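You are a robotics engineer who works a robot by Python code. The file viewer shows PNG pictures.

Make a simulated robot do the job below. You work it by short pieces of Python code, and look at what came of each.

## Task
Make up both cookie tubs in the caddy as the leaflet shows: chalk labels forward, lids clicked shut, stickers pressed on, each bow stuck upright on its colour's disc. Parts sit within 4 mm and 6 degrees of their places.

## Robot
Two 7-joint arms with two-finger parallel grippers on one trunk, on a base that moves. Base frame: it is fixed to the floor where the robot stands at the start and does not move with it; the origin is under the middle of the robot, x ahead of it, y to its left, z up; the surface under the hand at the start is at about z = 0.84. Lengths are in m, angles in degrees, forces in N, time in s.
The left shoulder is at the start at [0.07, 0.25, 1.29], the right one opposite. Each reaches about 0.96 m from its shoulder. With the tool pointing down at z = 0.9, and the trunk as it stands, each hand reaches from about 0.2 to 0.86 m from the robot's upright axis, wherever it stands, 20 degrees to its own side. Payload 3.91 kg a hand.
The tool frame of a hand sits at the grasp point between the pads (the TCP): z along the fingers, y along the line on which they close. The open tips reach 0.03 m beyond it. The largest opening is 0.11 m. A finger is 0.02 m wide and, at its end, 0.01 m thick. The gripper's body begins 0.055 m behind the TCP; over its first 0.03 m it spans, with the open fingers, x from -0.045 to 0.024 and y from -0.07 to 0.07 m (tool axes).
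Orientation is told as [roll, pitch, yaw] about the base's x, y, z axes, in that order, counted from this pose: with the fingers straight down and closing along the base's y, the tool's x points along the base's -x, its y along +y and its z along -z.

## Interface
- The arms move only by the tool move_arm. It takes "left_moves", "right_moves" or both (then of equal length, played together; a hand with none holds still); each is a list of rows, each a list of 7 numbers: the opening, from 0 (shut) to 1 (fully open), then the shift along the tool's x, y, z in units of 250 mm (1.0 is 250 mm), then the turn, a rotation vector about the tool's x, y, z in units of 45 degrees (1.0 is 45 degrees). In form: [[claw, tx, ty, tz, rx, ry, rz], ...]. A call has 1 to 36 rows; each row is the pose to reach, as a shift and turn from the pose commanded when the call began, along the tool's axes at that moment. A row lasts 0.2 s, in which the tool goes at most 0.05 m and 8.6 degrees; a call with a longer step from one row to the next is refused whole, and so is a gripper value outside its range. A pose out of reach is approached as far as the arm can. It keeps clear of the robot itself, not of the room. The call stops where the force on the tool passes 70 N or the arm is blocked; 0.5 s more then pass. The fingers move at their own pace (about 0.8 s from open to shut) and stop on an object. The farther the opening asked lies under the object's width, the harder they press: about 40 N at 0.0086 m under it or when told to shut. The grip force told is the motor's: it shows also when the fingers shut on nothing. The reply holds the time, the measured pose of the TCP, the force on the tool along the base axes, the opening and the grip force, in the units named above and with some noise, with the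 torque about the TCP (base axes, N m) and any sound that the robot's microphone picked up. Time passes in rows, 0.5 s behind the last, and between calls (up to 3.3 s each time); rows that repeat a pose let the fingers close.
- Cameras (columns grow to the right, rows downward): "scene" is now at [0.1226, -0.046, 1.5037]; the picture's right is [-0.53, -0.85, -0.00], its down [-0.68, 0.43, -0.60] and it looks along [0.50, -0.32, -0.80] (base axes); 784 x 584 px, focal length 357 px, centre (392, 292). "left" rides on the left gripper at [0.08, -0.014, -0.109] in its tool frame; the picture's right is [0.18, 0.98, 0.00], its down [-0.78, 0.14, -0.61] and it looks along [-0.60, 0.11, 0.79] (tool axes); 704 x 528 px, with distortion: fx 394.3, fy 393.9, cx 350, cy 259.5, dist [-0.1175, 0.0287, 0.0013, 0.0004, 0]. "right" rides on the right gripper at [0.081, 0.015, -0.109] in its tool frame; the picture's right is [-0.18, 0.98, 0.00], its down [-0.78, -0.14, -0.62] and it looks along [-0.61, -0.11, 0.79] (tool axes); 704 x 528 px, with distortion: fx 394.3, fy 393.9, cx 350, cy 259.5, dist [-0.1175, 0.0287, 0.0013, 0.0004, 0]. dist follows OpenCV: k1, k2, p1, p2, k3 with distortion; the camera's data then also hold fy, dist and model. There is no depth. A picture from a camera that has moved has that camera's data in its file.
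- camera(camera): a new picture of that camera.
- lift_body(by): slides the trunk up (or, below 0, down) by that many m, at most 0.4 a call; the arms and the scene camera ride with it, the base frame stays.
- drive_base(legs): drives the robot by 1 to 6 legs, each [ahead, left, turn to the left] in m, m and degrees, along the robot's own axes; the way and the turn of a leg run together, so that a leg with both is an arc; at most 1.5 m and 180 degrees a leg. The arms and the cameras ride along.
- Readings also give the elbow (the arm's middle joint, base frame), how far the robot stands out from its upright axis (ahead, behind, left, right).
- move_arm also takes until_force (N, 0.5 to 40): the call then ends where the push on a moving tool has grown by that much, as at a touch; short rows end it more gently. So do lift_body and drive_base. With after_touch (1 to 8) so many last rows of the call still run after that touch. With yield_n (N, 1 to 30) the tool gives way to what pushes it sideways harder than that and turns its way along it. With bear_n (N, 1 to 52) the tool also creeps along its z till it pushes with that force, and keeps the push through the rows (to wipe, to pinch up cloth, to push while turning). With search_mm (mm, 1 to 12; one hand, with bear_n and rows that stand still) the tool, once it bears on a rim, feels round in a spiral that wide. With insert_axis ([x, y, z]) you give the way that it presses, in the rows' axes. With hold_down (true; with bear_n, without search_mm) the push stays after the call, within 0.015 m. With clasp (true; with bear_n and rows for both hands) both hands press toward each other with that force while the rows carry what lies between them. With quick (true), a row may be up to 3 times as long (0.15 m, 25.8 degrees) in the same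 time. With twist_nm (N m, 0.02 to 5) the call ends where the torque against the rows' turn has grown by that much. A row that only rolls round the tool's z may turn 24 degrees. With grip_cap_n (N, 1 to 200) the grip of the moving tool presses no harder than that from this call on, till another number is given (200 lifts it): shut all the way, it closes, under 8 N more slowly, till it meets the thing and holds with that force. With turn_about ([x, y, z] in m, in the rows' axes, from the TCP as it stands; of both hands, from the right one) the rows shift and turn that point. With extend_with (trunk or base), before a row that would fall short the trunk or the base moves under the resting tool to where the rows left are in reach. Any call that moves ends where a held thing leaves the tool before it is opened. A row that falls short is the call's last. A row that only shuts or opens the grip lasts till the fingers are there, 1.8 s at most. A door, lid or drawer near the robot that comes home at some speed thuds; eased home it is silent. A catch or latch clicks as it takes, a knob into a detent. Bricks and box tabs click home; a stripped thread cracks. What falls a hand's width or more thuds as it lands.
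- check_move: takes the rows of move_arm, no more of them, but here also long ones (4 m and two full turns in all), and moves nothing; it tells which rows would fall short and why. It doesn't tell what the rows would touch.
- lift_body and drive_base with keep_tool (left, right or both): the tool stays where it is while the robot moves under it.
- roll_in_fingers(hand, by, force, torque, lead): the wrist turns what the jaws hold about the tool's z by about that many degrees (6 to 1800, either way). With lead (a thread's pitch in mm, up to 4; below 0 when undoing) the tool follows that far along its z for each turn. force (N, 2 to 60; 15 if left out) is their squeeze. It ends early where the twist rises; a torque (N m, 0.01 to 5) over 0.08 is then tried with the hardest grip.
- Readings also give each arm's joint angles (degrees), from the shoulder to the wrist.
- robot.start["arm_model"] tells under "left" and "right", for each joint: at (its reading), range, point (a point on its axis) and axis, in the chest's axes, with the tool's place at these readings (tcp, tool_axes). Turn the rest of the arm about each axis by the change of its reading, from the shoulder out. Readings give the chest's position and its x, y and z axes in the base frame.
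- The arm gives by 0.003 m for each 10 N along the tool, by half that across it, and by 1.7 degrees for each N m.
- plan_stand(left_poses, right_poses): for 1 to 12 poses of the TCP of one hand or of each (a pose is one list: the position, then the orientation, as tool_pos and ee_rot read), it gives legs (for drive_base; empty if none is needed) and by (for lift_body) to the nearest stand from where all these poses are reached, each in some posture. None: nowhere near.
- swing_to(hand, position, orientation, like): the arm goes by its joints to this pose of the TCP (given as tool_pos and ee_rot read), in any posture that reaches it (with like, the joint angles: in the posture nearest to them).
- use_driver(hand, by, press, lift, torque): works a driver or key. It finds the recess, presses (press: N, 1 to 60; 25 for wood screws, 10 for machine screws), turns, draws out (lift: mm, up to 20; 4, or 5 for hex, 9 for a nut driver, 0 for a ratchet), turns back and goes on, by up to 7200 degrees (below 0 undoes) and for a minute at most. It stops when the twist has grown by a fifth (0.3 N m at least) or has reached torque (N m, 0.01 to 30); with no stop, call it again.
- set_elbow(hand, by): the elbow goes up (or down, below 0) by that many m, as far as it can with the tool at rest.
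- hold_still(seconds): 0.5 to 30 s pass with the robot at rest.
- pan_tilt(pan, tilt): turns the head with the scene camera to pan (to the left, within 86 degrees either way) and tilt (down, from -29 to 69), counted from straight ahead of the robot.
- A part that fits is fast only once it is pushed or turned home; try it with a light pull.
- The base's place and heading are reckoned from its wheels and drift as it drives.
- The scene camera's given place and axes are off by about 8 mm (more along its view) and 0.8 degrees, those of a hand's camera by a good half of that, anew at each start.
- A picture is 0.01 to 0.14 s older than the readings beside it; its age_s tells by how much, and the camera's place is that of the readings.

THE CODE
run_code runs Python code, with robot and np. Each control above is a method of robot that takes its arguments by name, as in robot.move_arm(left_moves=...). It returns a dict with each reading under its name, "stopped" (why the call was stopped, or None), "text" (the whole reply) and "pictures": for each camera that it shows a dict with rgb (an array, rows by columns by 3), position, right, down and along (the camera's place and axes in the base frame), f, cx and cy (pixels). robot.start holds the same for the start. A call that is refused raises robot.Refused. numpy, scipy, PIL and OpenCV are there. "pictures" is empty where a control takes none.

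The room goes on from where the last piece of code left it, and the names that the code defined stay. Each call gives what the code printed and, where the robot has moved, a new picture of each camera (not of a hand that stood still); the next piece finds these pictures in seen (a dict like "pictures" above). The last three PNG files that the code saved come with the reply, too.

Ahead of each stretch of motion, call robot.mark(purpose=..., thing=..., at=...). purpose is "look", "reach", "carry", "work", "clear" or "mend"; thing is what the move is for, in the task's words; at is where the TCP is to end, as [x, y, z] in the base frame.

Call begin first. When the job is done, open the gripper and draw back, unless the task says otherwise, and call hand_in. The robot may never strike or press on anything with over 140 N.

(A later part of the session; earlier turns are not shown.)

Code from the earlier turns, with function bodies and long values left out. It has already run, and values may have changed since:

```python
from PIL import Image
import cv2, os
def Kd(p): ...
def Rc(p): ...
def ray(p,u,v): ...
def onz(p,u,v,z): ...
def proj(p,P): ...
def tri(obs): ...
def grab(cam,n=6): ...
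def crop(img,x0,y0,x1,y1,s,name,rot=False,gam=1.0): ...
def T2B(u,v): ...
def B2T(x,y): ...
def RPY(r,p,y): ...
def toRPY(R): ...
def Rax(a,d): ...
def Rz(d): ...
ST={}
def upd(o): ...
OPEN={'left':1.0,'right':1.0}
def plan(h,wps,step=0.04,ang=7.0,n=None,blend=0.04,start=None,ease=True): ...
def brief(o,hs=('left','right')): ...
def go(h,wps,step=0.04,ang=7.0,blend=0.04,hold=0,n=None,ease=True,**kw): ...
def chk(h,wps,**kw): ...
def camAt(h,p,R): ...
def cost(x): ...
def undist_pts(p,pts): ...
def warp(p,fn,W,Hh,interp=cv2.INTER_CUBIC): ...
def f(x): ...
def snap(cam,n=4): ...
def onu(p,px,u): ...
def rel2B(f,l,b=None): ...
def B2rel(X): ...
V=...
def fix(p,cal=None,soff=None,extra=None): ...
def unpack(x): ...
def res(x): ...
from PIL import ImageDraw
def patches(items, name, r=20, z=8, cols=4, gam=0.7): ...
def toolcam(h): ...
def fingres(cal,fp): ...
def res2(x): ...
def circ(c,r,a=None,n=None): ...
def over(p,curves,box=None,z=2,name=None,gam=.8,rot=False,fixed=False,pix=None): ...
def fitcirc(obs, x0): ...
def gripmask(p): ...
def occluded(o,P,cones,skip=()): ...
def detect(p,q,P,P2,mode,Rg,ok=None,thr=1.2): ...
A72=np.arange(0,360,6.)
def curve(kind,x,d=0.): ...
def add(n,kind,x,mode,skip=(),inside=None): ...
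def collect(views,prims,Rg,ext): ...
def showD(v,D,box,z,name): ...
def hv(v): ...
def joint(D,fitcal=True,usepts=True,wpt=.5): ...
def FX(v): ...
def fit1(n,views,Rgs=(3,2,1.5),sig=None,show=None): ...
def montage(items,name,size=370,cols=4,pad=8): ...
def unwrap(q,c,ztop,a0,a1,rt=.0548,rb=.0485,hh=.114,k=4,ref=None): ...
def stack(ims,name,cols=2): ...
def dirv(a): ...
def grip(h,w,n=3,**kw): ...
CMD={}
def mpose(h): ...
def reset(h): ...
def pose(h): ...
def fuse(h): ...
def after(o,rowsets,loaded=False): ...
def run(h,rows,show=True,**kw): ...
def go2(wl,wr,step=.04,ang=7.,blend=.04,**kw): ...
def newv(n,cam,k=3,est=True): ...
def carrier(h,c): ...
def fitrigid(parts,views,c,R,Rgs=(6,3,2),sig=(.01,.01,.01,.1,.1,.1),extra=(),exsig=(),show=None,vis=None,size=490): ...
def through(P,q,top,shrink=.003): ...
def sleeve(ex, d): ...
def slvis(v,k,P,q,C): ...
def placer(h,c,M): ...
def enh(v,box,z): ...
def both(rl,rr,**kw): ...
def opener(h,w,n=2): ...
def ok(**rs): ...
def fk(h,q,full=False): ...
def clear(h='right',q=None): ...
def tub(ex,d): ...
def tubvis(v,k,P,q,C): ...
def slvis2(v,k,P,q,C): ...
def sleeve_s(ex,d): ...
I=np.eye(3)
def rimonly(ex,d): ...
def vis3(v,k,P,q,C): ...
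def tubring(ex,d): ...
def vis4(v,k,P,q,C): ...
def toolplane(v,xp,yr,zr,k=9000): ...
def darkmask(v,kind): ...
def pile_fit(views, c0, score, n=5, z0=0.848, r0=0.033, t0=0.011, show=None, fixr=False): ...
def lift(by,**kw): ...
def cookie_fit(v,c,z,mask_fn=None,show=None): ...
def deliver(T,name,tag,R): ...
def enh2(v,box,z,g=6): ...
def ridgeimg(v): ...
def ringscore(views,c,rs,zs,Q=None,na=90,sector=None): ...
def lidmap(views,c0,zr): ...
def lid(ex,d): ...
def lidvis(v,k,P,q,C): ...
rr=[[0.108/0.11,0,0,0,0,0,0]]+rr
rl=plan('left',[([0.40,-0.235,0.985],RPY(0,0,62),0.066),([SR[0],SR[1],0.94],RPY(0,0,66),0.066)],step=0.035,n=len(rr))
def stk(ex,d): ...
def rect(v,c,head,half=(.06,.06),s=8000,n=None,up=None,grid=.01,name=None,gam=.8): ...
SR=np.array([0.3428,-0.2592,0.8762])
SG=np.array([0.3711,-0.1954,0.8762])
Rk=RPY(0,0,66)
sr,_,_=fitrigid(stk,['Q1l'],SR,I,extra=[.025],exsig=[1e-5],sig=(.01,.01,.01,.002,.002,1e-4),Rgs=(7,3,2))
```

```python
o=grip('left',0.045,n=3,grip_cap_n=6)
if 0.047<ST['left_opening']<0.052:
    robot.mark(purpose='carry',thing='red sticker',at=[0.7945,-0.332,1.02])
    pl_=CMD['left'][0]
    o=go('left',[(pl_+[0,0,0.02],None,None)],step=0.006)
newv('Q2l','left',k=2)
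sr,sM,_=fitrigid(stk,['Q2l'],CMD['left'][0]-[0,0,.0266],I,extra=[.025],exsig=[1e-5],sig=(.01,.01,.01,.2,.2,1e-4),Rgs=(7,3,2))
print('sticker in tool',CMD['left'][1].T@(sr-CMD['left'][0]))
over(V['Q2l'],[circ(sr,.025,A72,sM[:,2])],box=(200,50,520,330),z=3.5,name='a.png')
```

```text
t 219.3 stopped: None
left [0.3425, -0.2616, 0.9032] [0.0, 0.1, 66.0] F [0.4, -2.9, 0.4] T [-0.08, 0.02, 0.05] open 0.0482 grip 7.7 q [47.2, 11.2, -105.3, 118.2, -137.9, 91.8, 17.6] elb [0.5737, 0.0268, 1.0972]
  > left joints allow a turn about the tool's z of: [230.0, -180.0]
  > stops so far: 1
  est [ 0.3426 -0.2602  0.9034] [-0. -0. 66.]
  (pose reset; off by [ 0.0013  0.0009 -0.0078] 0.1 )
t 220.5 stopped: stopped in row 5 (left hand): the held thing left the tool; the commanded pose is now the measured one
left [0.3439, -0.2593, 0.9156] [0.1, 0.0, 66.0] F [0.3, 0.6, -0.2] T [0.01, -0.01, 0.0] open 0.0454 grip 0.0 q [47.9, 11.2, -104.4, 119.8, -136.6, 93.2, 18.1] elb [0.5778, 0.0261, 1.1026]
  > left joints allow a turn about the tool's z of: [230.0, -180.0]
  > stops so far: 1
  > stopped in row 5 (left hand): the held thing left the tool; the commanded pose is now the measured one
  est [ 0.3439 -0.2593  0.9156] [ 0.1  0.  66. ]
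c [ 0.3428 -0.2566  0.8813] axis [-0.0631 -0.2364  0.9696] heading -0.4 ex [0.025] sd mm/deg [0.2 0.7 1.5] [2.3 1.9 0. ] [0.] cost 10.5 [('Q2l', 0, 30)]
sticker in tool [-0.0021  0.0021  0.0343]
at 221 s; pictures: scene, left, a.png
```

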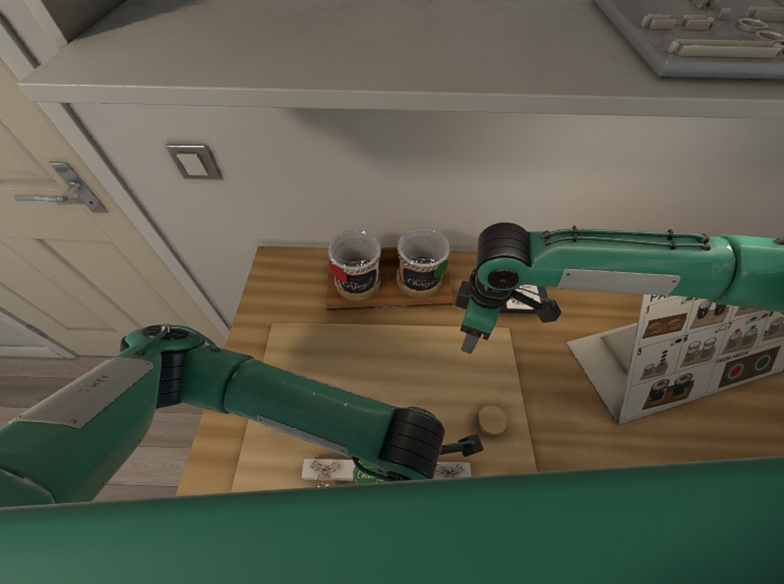

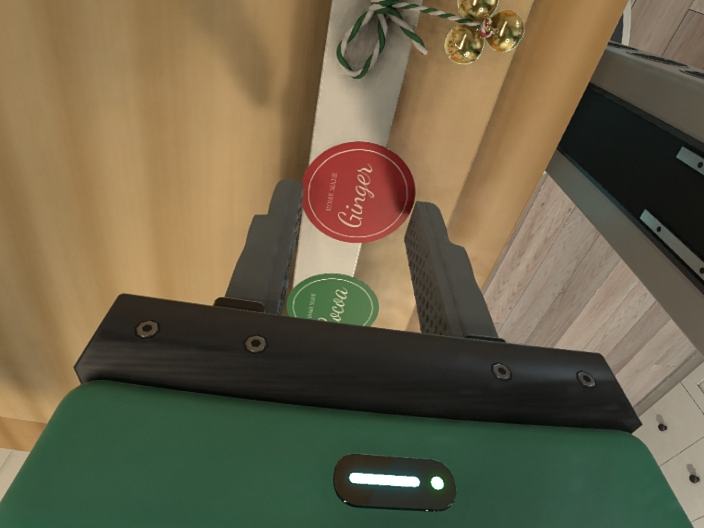

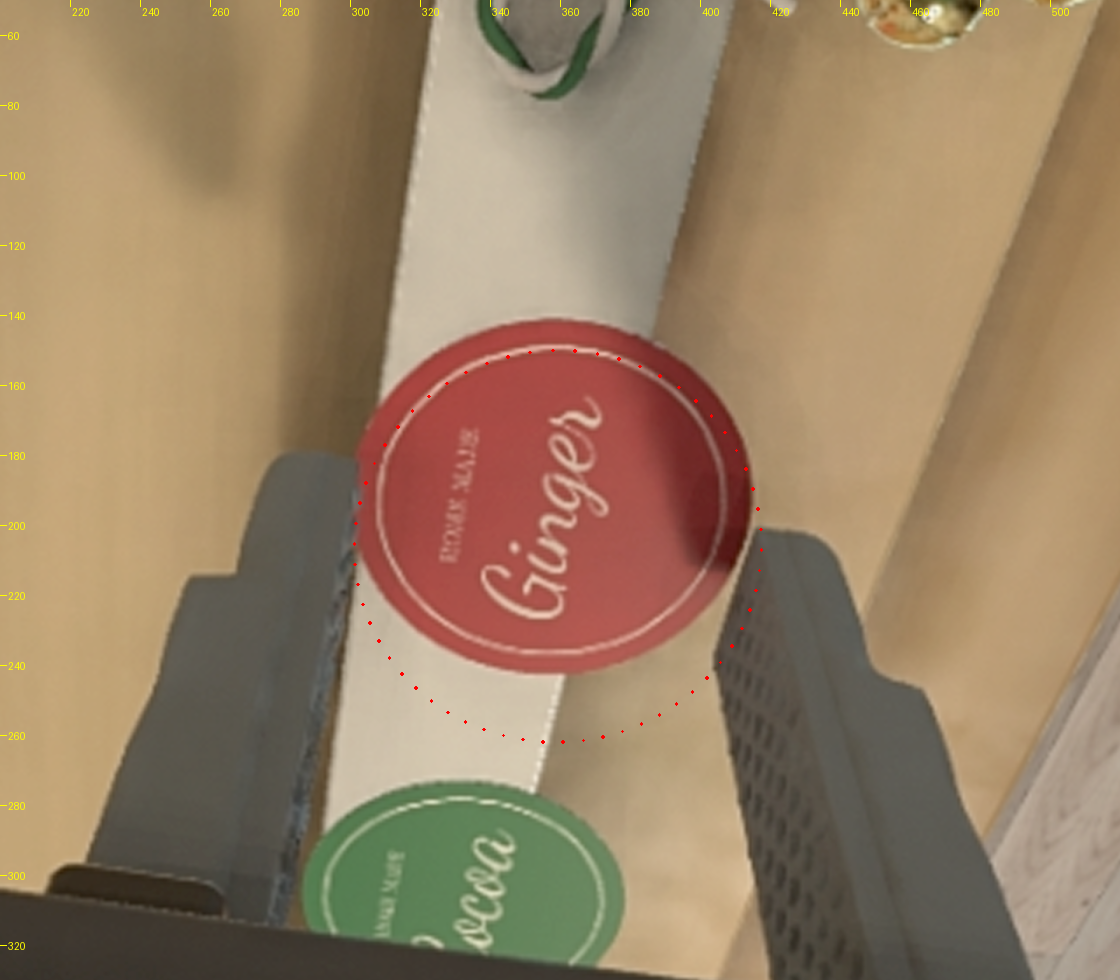

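```python
sr,sM,_=fitrigid(stk,['Q2l'],SR,I,extra=[.025],exsig=[1e-5],sig=(.01,.01,.01,.05,.05,1e-4),Rgs=(5,3,2))
sg,_,_=fitrigid(stk,['Q2l'],SG,I,extra=[.025],exsig=[1e-5],sig=(.01,.01,.001,.002,.002,1e-4),Rgs=(5,3,2))
print(sr-sg,SR-SG)
a=rect('Q1l',SR,-24,half=(.04,.04),s=9000); b=rect('Q2l',SR,-24,half=(.04,.04),s=9000)
im=Image.new('RGB',(1440,720)); im.paste(a,(0,0)); im.paste(b,(720,0)); im.save('a.png')
```

```text
c [ 0.3429 -0.26    0.8758] axis [ 0.0043 -0.0009  1.    ] heading 0.0 ex [0.025] sd mm/deg [0.1 0.4 0.8] [0.8 0.8 0. ] [0.] cost 0.9 [('Q2l', 0, 46)]
c [ 0.3713 -0.1964  0.8761] axis [-0.0001 -0.      1.    ] heading -0.0 ex [0.025] sd mm/deg [0.2 0.6 0.8] [0.1 0.1 0. ] [0.] cost 1.1 [('Q2l', 0, 29)]
[-0.0284 -0.0636 -0.0003] [-0.0283 -0.0638  0.    ]
at 221 s; pictures: a.png
```

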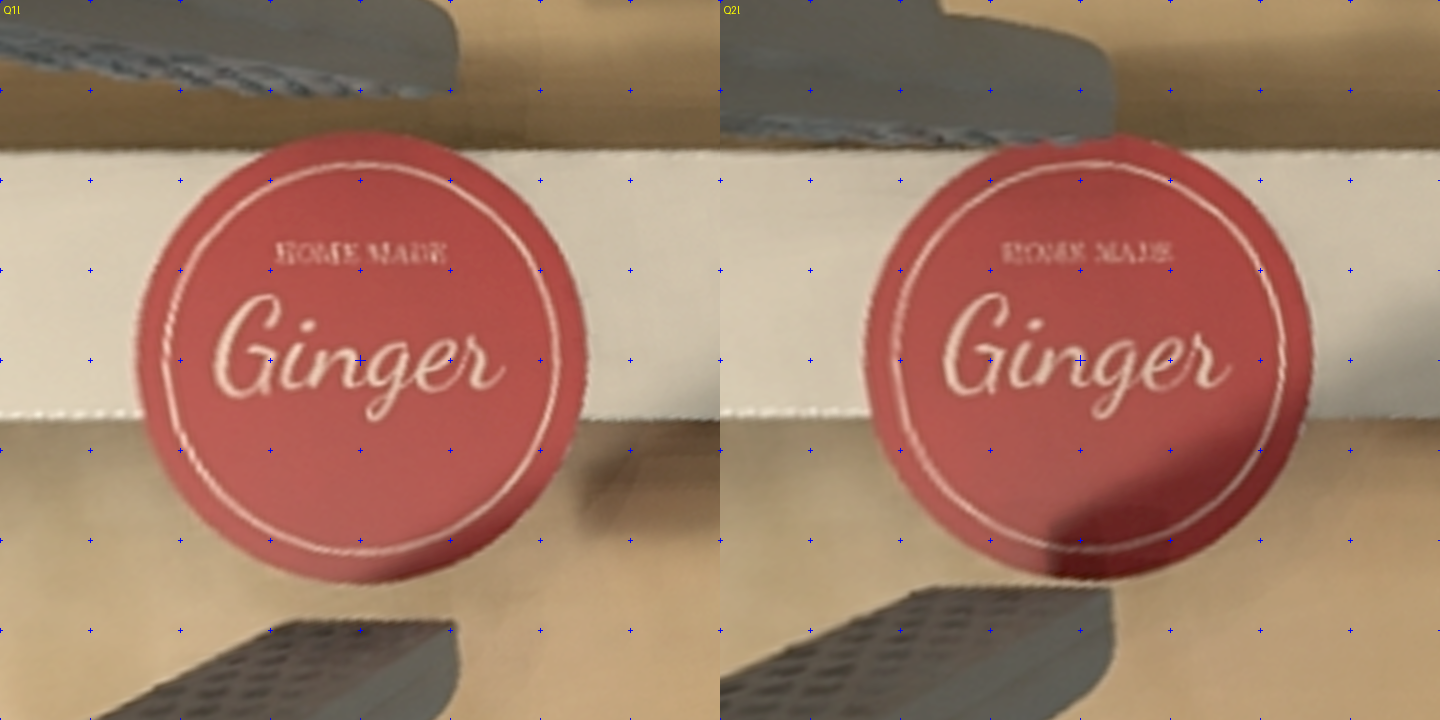

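```python
SR=np.array([0.3429,-0.2598,0.8763])
robot.mark(purpose='mend',thing='grip the red sticker deeper',at=[float(SR[0]),float(SR[1]),0.899])
rows=plan('left',[([SR[0],SR[1],0.913],Rk,0.058),([SR[0],SR[1],0.8995],Rk,0.058)],step=0.005,blend=.002)
rows=[[0.058/.11,0,0,0,0,0,0]]+[[0.058/.11]+r[1:] for r in rows]
o=run('left',rows,until_force=5)
if not o['stopped']:
    o=grip('left',0.043,n=3,grip_cap_n=16)
    robot.mark(purpose='work',thing='peel the red sticker off the bar',at=[float(SR[0]),float(SR[1]),0.905])
    o=run('left',[[OPEN['left'],0,0,-z/250,0,0,0] for z in (1,2,3,4,4,4,4)])
newv('Q3l','left',k=2,est=False)
sr,sM,_=fitrigid(stk,['Q3l'],SR+[0,0,.002],I,extra=[.025],exsig=[1e-5],sig=(.01,.01,.01,.1,.1,1e-4),Rgs=(7,3,2))
print('sticker in tool',CMD['left'][1].T@(sr-CMD['left'][0]))
over(V['Q3l'],[circ(sr,.025,A72,sM[:,2])],box=(200,50,520,330),z=3.5,name='a.png')
```

```text
t 222.2 stopped: None
left [0.342, -0.2605, 0.9025] [0.2, -0.1, 65.9] F [0.6, 0.3, -0.3] T [0.0, 0.01, -0.02] open 0.0583 grip 0.0 q [47.1, 11.2, -105.4, 118.0, -137.9, 91.6, 17.5] elb [0.5753, 0.0307, 1.0981]
  > left joints allow a turn about the tool's z of: [230.0, -180.0]
  > stops so far: 1
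  est [ 0.3425 -0.2601  0.901 ] [ 0.1 -0.1 66. ]
t 223.5 stopped: None
left [0.3417, -0.2609, 0.9022] [-0.1, -0.2, 66.1] F [-0.2, -1.2, 1.2] T [-0.04, -0.04, 0.01] open 0.048 grip 15.4 q [47.0, 11.1, -105.6, 117.9, -138.1, 91.8, 17.7] elb [0.5718, 0.0296, 1.0961]
  > left joints allow a turn about the tool's z of: [230.0, -180.0]
  > stops so far: 1
  est [ 0.3422 -0.2604  0.9014] [ 0.  -0.1 66. ]
t 225.0 stopped: None
left [0.3414, -0.261, 0.907] [0.0, -0.2, 66.1] F [-0.2, 0.0, 5.4] T [-0.02, 0.03, 0.08] open 0.0465 grip 12.6 q [47.3, 11.0, -105.1, 118.5, -137.5, 92.4, 17.9] elb [0.5756, 0.0258, 1.0988]
  > left joints allow a turn about the tool's z of: [230.0, -180.0]
  > stops so far: 1
  est [ 0.3422 -0.2604  0.9054] [ 0.  -0.1 66. ]
c [ 0.3405 -0.2596  0.8771] axis [-0.0032 -0.0056  1.    ] heading -0.0 ex [0.025] sd mm/deg [0.1 0.5 1. ] [0.8 0.8 0. ] [0.] cost 0.7 [('Q3l', 0, 40)]
sticker in tool [0.0001 0.0019 0.0283]
at 225 s; pictures: scene, left, a.png
```

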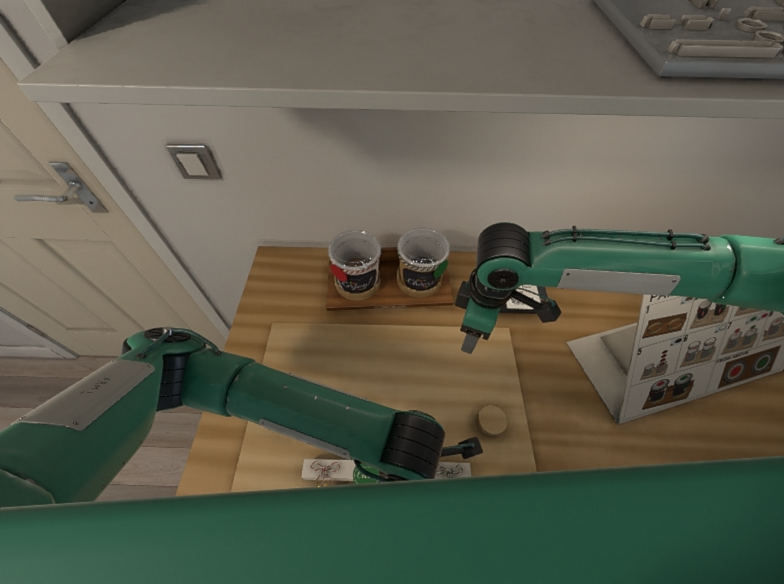

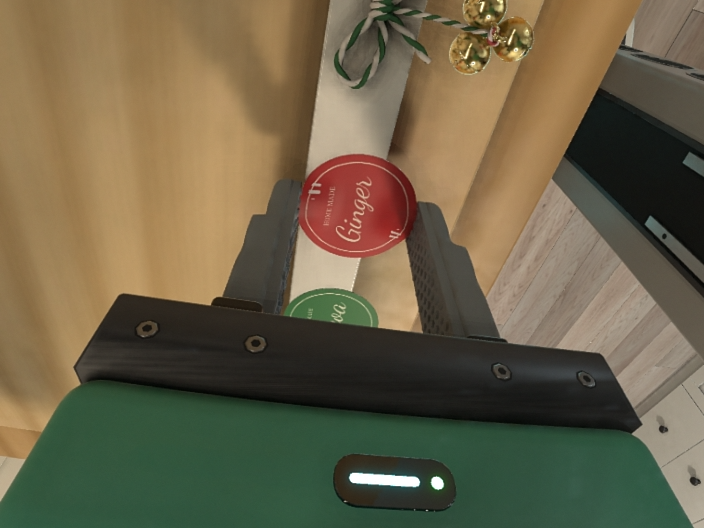

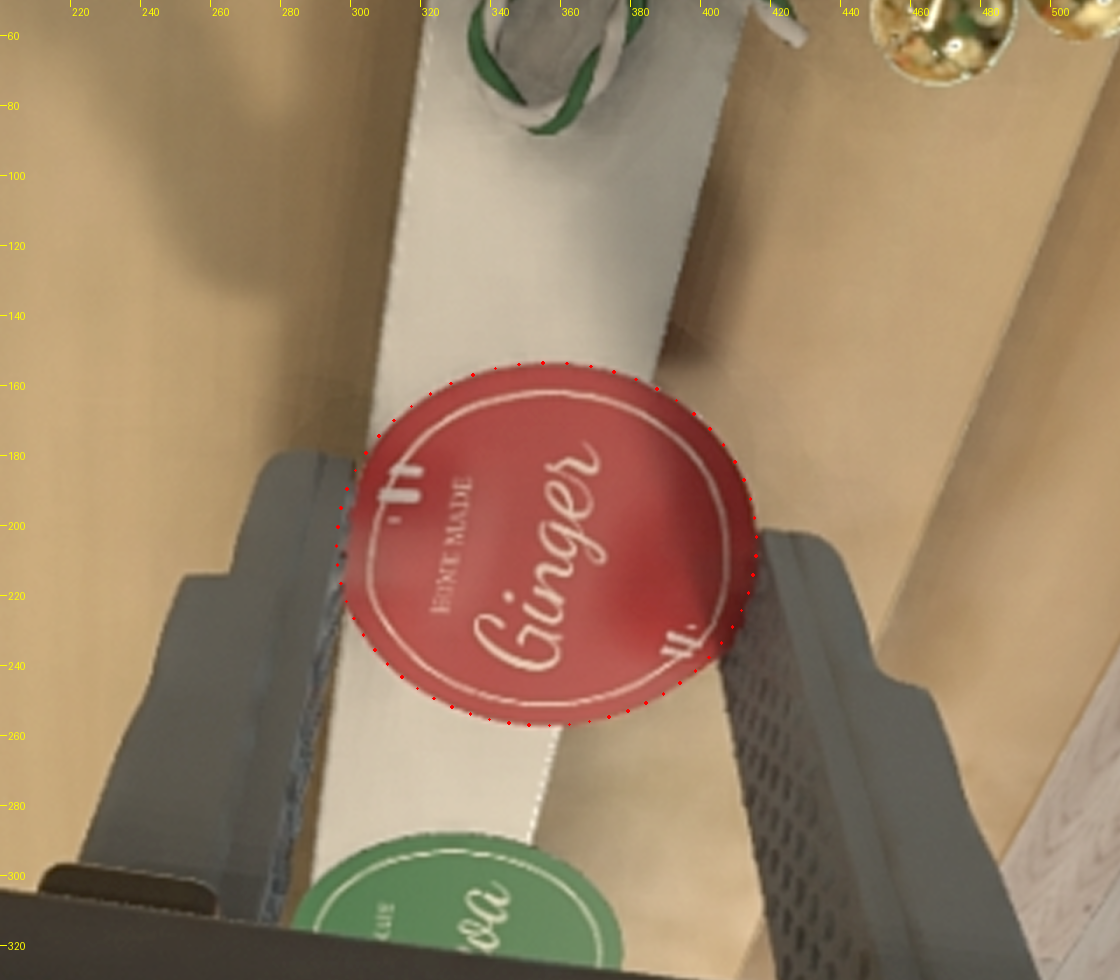

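```python
newv('Q4l','left',k=4,est=False)
print(robot.camera(camera='left')['text'])
a=rect('Q1l',SR,-24,half=(.04,.04),s=9000); b=rect('Q4l',SR,-24,half=(.04,.04),s=9000)
im=Image.new('RGB',(1440,720)); im.paste(a,(0,0)); im.paste(b,(720,0)); im.save('a.png')
over(V['Q4l'],[],box=(270,130,440,280),z=7,name='b.png')
```

```text
taken
at 225 s; pictures: a.png, b.png
```

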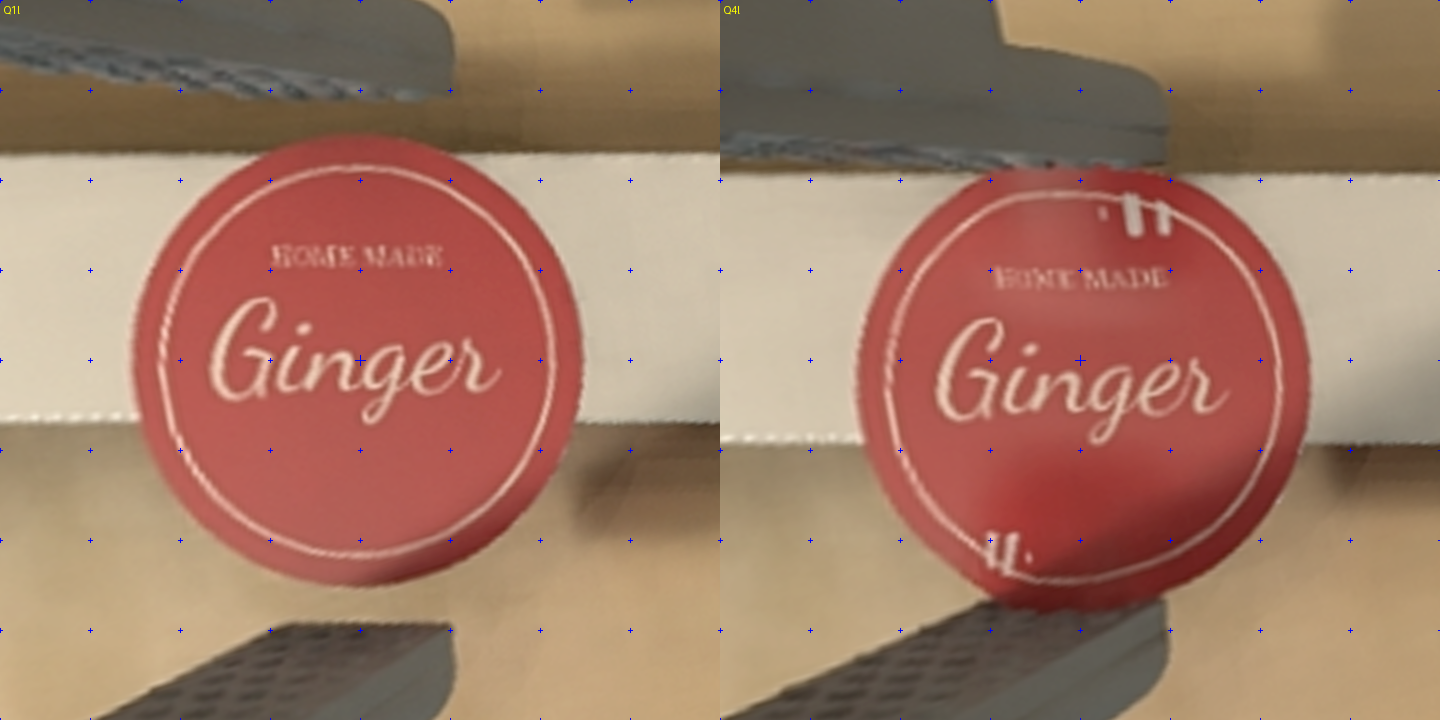

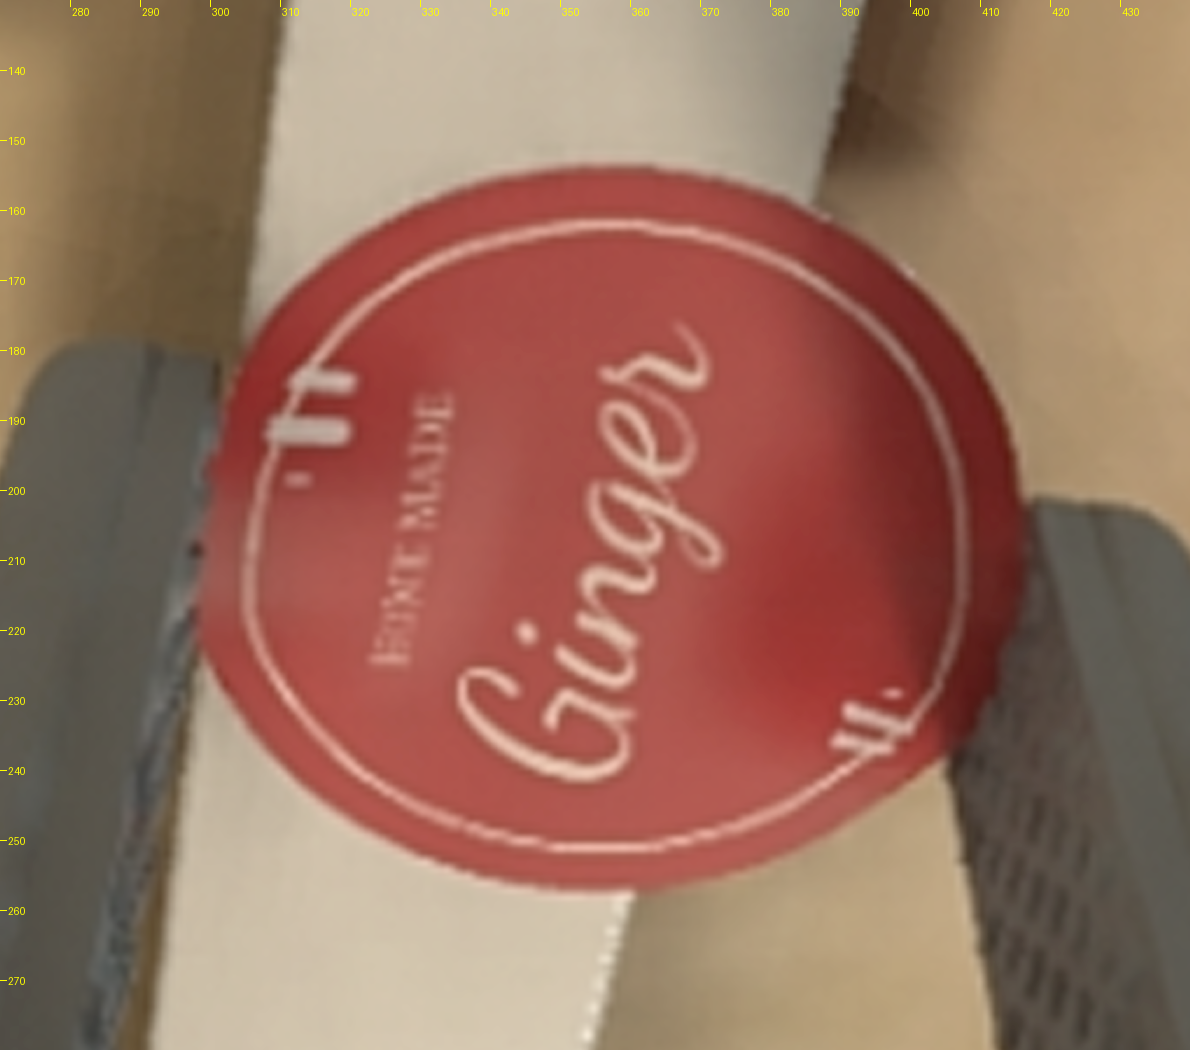

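```python
robot.mark(purpose='mend',thing='grip the red sticker deeper',at=[float(SR[0]),float(SR[1]),0.896])
CMD['left']=(np.array([0.3418,-0.2608,0.9054]),CMD['left'][1])
rows=plan('left',[([SR[0],SR[1],0.9045],Rk,0.058),([SR[0],SR[1],0.896],Rk,0.058)],step=0.004,blend=.002)
rows=[[0.058/.11,0,0,0,0,0,0]]*2+[[0.058/.11]+r[1:] for r in rows]
o=run('left',rows)
newv('Q5l','left',k=2)
sr,sM,_=fitrigid(stk,['Q5l'],SR,I,extra=[.025],exsig=[1e-5],sig=(.01,.01,.01,.02,.02,1e-4),Rgs=(7,3,2))
print('sticker in tool',CMD['left'][1].T@(sr-CMD['left'][0]))
over(V['Q5l'],[circ(sr,.025,A72,sM[:,2])],box=(200,50,520,330),z=3.5,name='a.png')
```

```text
t 227.5 stopped: None
left [0.344, -0.2603, 0.8957] [0.0, 0.3, 66.0] F [-0.4, 0.2, 0.5] T [-0.01, 0.04, -0.01] open 0.0582 grip 0.0 q [46.9, 11.6, -105.7, 117.5, -138.4, 90.7, 17.1] elb [0.5751, 0.0282, 1.0963]
  > left joints allow a turn about the tool's z of: [230.0, -180.0]
  > stops so far: 1
  est [ 0.3432 -0.2599  0.8959] [ 0.   0.1 66. ]
c [ 0.3415 -0.2609  0.8772] axis [-0.0022 -0.0007  1.    ] heading -0.0 ex [0.025] sd mm/deg [0.1 0.3 0.6] [0.5 0.5 0. ] [0.] cost 1.1 [('Q5l', 0, 52)]
sticker in tool [0.0016 0.0012 0.0187]
at 227 s; pictures: scene, left, a.png
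```

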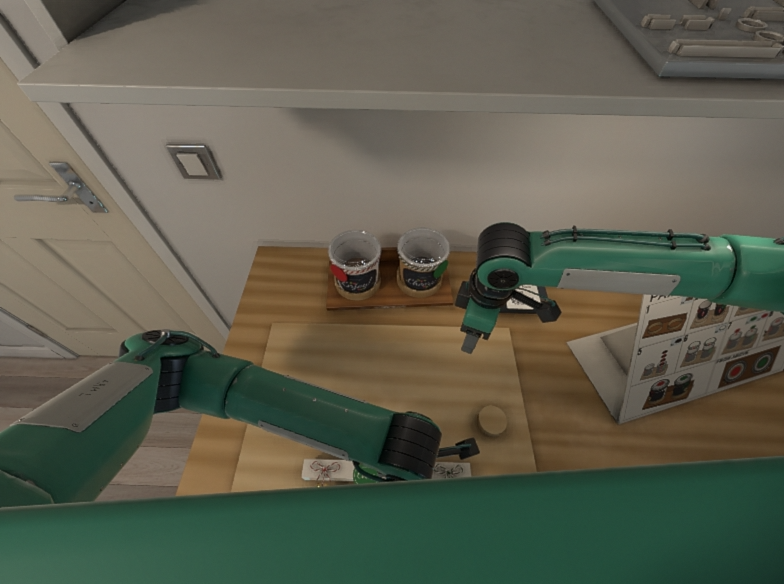

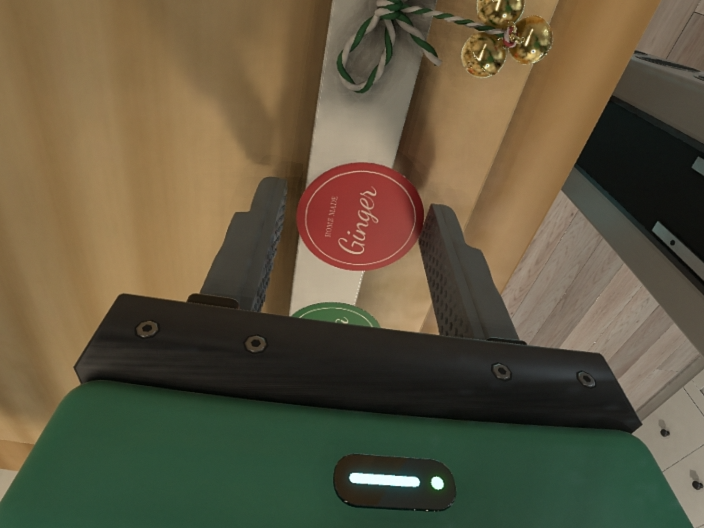

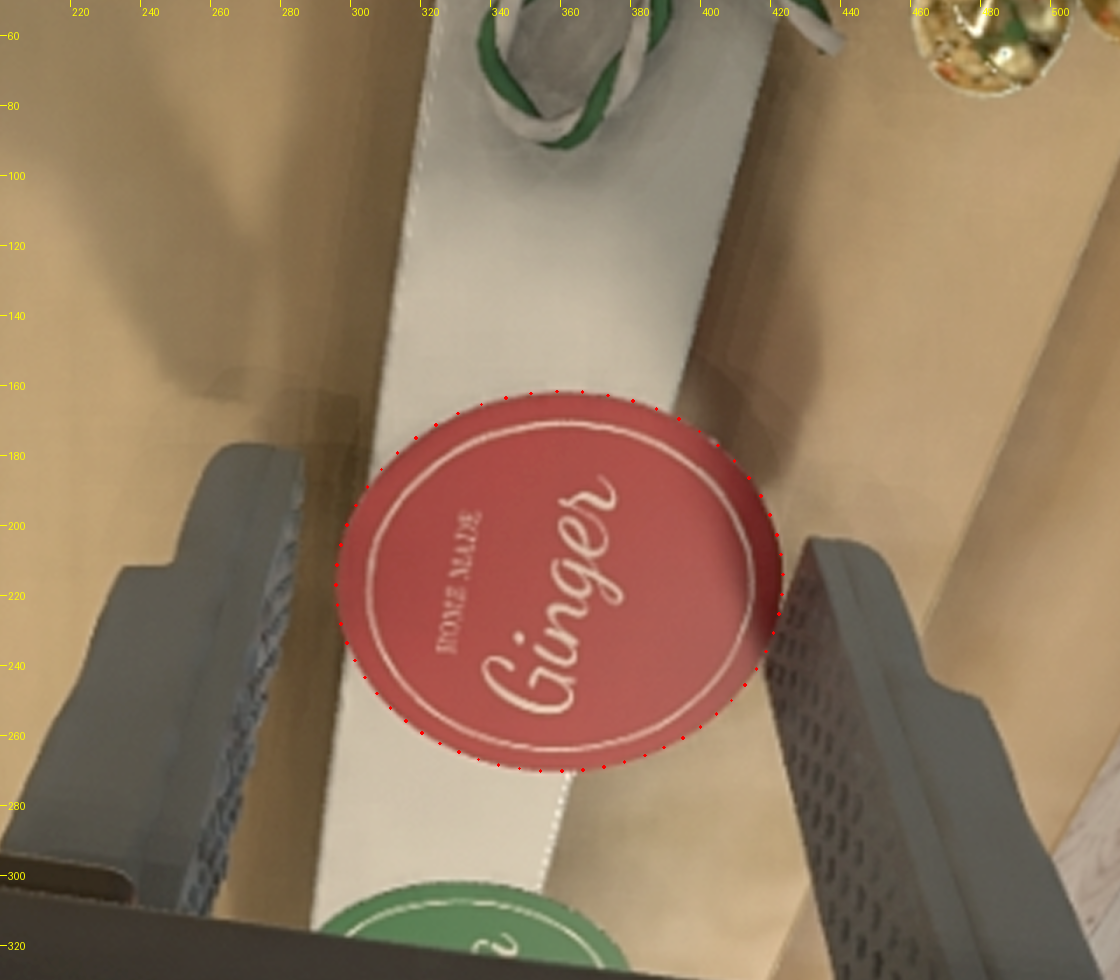

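```python
o=run('left',[[0.043/.11,0.0012/.25,0.0008/.25,0,0,0,0]]*4,grip_cap_n=16)
robot.mark(purpose='work',thing='peel the red sticker off the bar',at=[float(SR[0]),float(SR[1]),0.90])
o=run('left',[[OPEN['left'],0,0,-z/250,0,0,0] for z in (1,2,3,3,3)])
newv('Q6l','left',k=2,est=False)
sr,sM,_=fitrigid(stk,['Q6l'],SR+[0,0,.002],I,extra=[.025],exsig=[1e-5],sig=(.01,.01,.01,.1,.1,1e-4),Rgs=(7,3,2))
print('sticker in tool',V['Q6l']['tR'].T@(sr-V['Q6l']['tp']))
over(V['Q6l'],[],box=(200,50,520,330),z=3.5,name='a.png')
```

```text
t 228.4 stopped: None
left [0.3416, -0.2601, 0.8963] [-0.1, 0.2, 66.1] F [0.5, -0.3, 2.9] T [-0.13, 0.0, -0.11] open 0.0478 grip 16.4 q [46.8, 11.3, -105.8, 117.5, -138.6, 91.1, 17.5] elb [0.5758, 0.028, 1.0934]
  > left joints allow a turn about the tool's z of: [230.0, -180.0]
  > stops so far: 1
  est [ 0.3419 -0.2605  0.896 ] [-0.   0.1 66. ]
t 229.4 stopped: None
left [0.3416, -0.259, 0.9003] [-0.1, 0.2, 66.0] F [1.3, 0.2, 5.2] T [0.02, 0.02, 0.01] open 0.0463 grip 14.5 q [47.0, 11.3, -105.6, 118.0, -138.2, 91.5, 17.6] elb [0.5769, 0.029, 1.0995]
  > left joints allow a turn about the tool's z of: [230.0, -180.0]
  > stops so far: 1
  est [ 0.3419 -0.2605  0.899 ] [-0.   0.1 66. ]
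c [ 0.3415 -0.2599  0.8762] axis [-0.0014 -0.0017  1.    ] heading -0.0 ex [0.025] sd mm/deg [0.2 0.6 1. ] [0.9 0.7 0. ] [0.] cost 1.2 [('Q6l', 0, 40)]
sticker in tool [-0.0005  0.0006  0.0228]
at 229 s; pictures: scene, left, a.png
```

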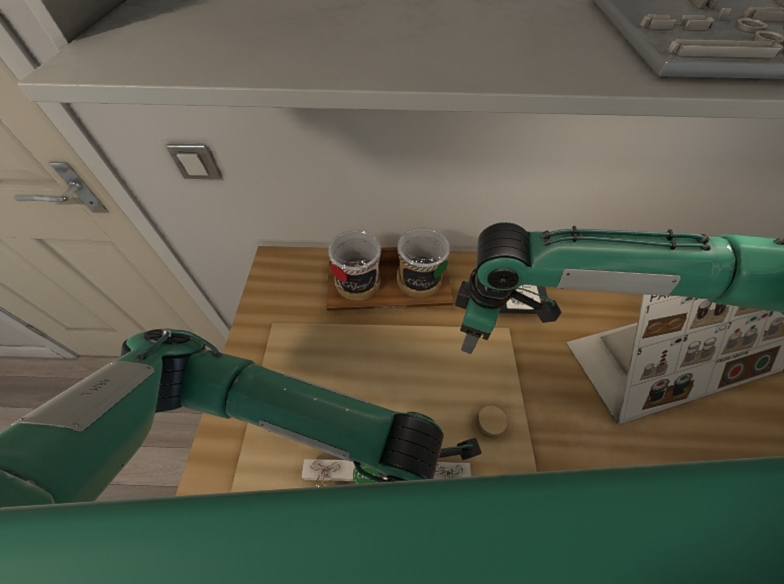

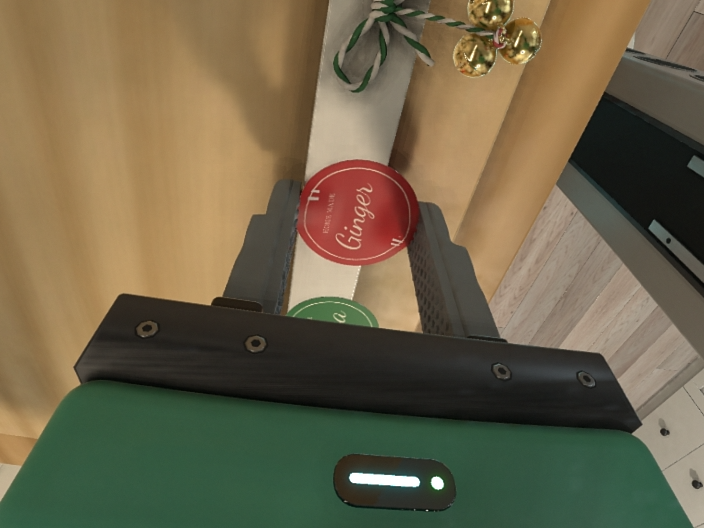

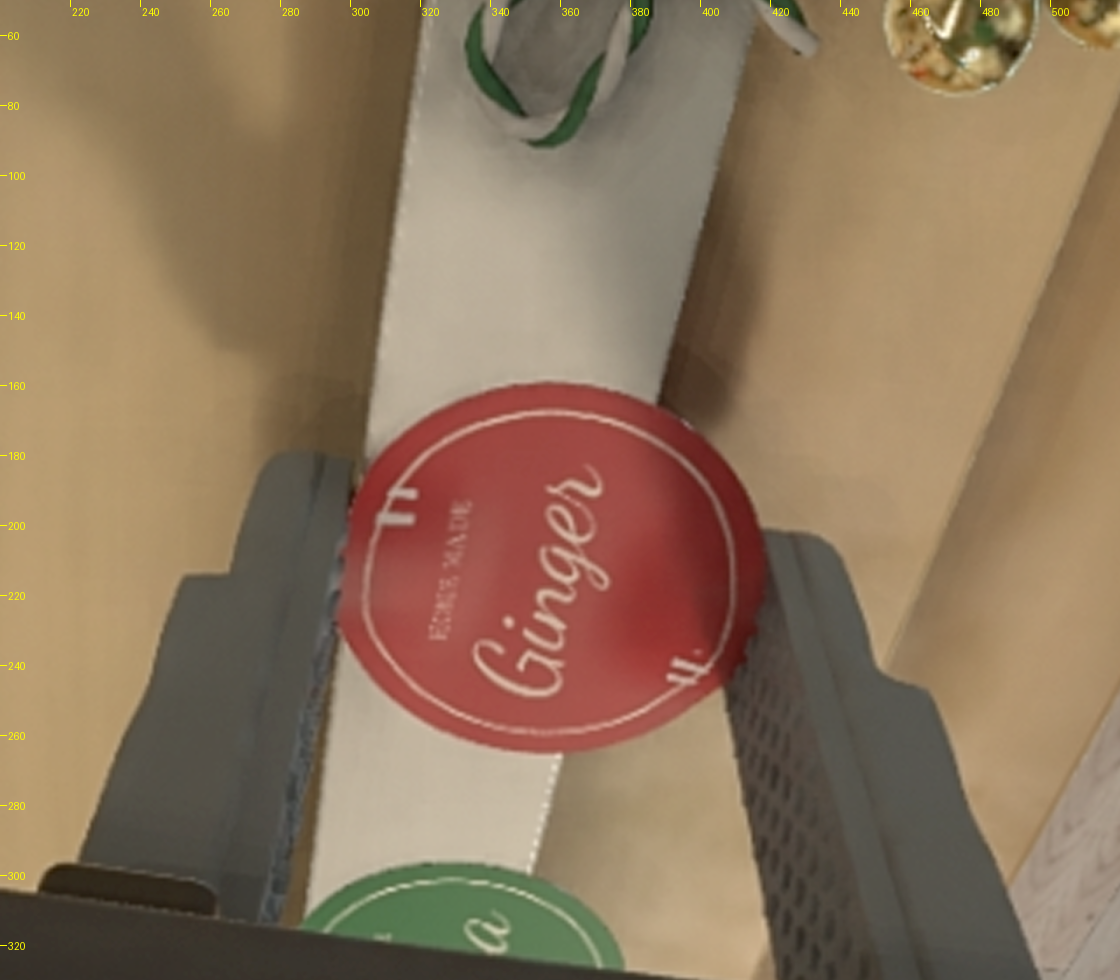

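```python
robot.mark(purpose='mend',thing='loosen the red sticker',at=[0.3446,-0.2617,0.899])
o=run('left',[[OPEN['left'],0,-y/250,0,0,0,0] for y in (1,2,3,3,3)])
newv('Q7l','left',k=2,est=False)
a=rect('Q6l',SR,-24,half=(.04,.04),s=9000); b=rect('Q7l',SR,-24,half=(.04,.04),s=9000)
im=Image.new('RGB',(1440,720)); im.paste(a,(0,0)); im.paste(b,(720,0)); im.save('a.png')
```

```text
t 230.5 stopped: None
left [0.3418, -0.2591, 0.9006] [0.4, 0.1, 66.0] F [-4.5, 2.6, 4.5] T [0.01, 0.12, -0.07] open 0.046 grip 14.9 q [47.1, 11.3, -105.4, 117.8, -137.6, 91.2, 17.2] elb [0.5756, 0.0282, 1.0965]
  > left joints allow a turn about the tool's z of: [230.0, -180.0]
  > stops so far: 1
  est [ 0.3446 -0.2618  0.899 ] [-0.   0.1 66. ]
at 231 s; pictures: scene, a.png
```

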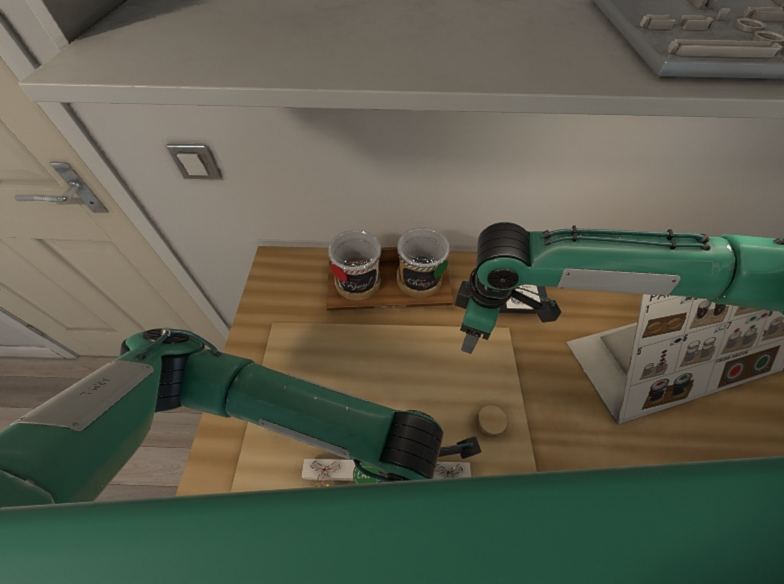

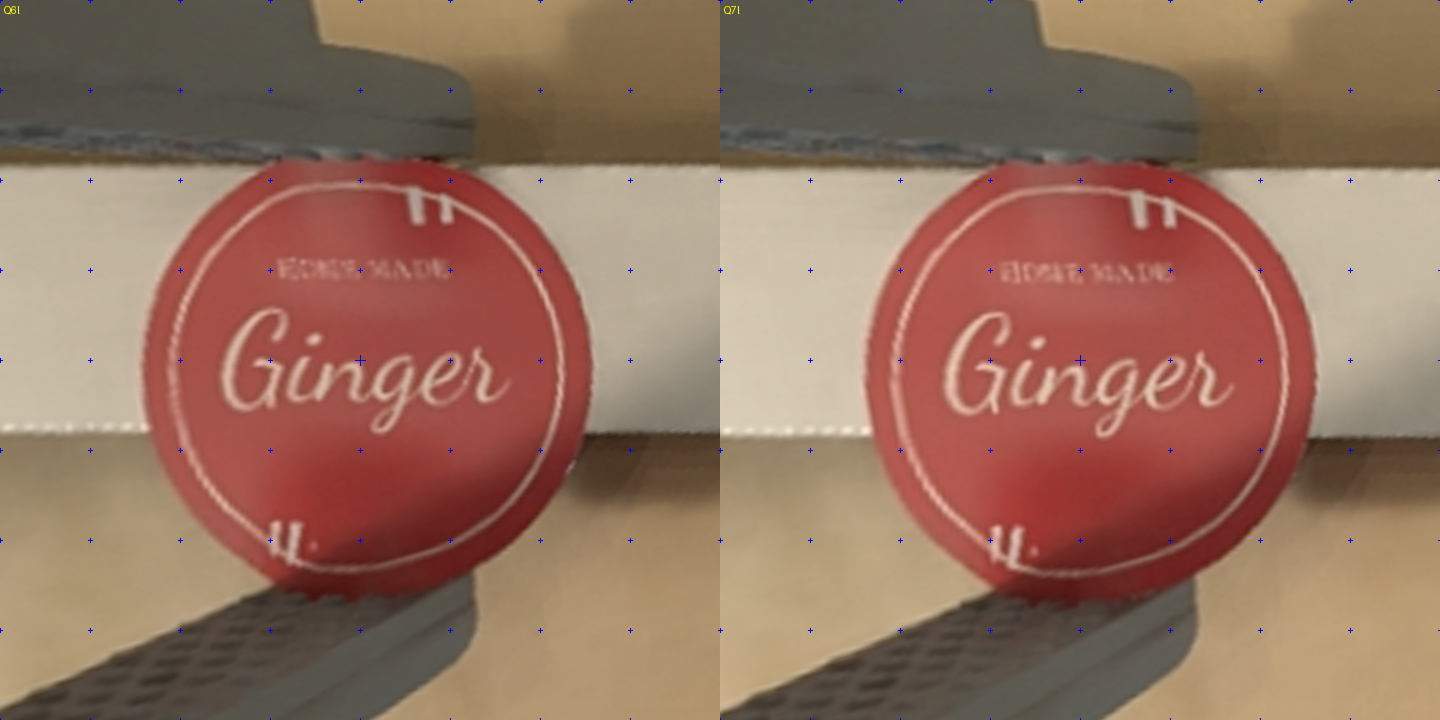

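```python
robot.mark(purpose='work',thing='peel the red sticker off the bar',at=[0.342,-0.260,0.904])
o=run('left',[[OPEN['left'],0,y/250,-z/250,0,0,0] for y,z in ((2,.5),(3,1.5),(3,3),(3,4.5),(3,4.5),(3,4.5))])
newv('Q8l','left',k=2,est=False)
sr,sM,_=fitrigid(stk,['Q8l'],SR+[0,0,.002],I,extra=[.025],exsig=[1e-5],sig=(.01,.01,.01,.1,.1,1e-4),Rgs=(7,3,2))
print('sticker in tool',V['Q8l']['tR'].T@(sr-V['Q8l']['tp']))
over(V['Q8l'],[],box=(200,50,520,330),z=3.5,name='a.png')
```

```text
t 231.8 stopped: None
left [0.3408, -0.261, 0.9031] [0.1, 0.1, 66.0] F [0.0, -0.9, -1.0] T [-0.03, 0.08, -0.04] open 0.0459 grip 12.9 q [47.1, 11.2, -105.4, 118.2, -137.9, 91.7, 17.7] elb [0.5756, 0.0271, 1.096]
  > left joints allow a turn about the tool's z of: [230.0, -180.0]
  > stops so far: 1
  est [ 0.3416 -0.2606  0.9034] [ 0.   0.1 66. ]
c [ 0.3415 -0.2636  0.8834] axis [0.0829 0.0441 0.9956] heading -0.1 ex [0.025] sd mm/deg [0.2 0.8 1.4] [1.  0.7 0. ] [0.] cost 5.5 [('Q8l', 0, 35)]
sticker in tool [ 0.0027 -0.0011  0.02  ]
at 232 s; pictures: scene, a.png
```

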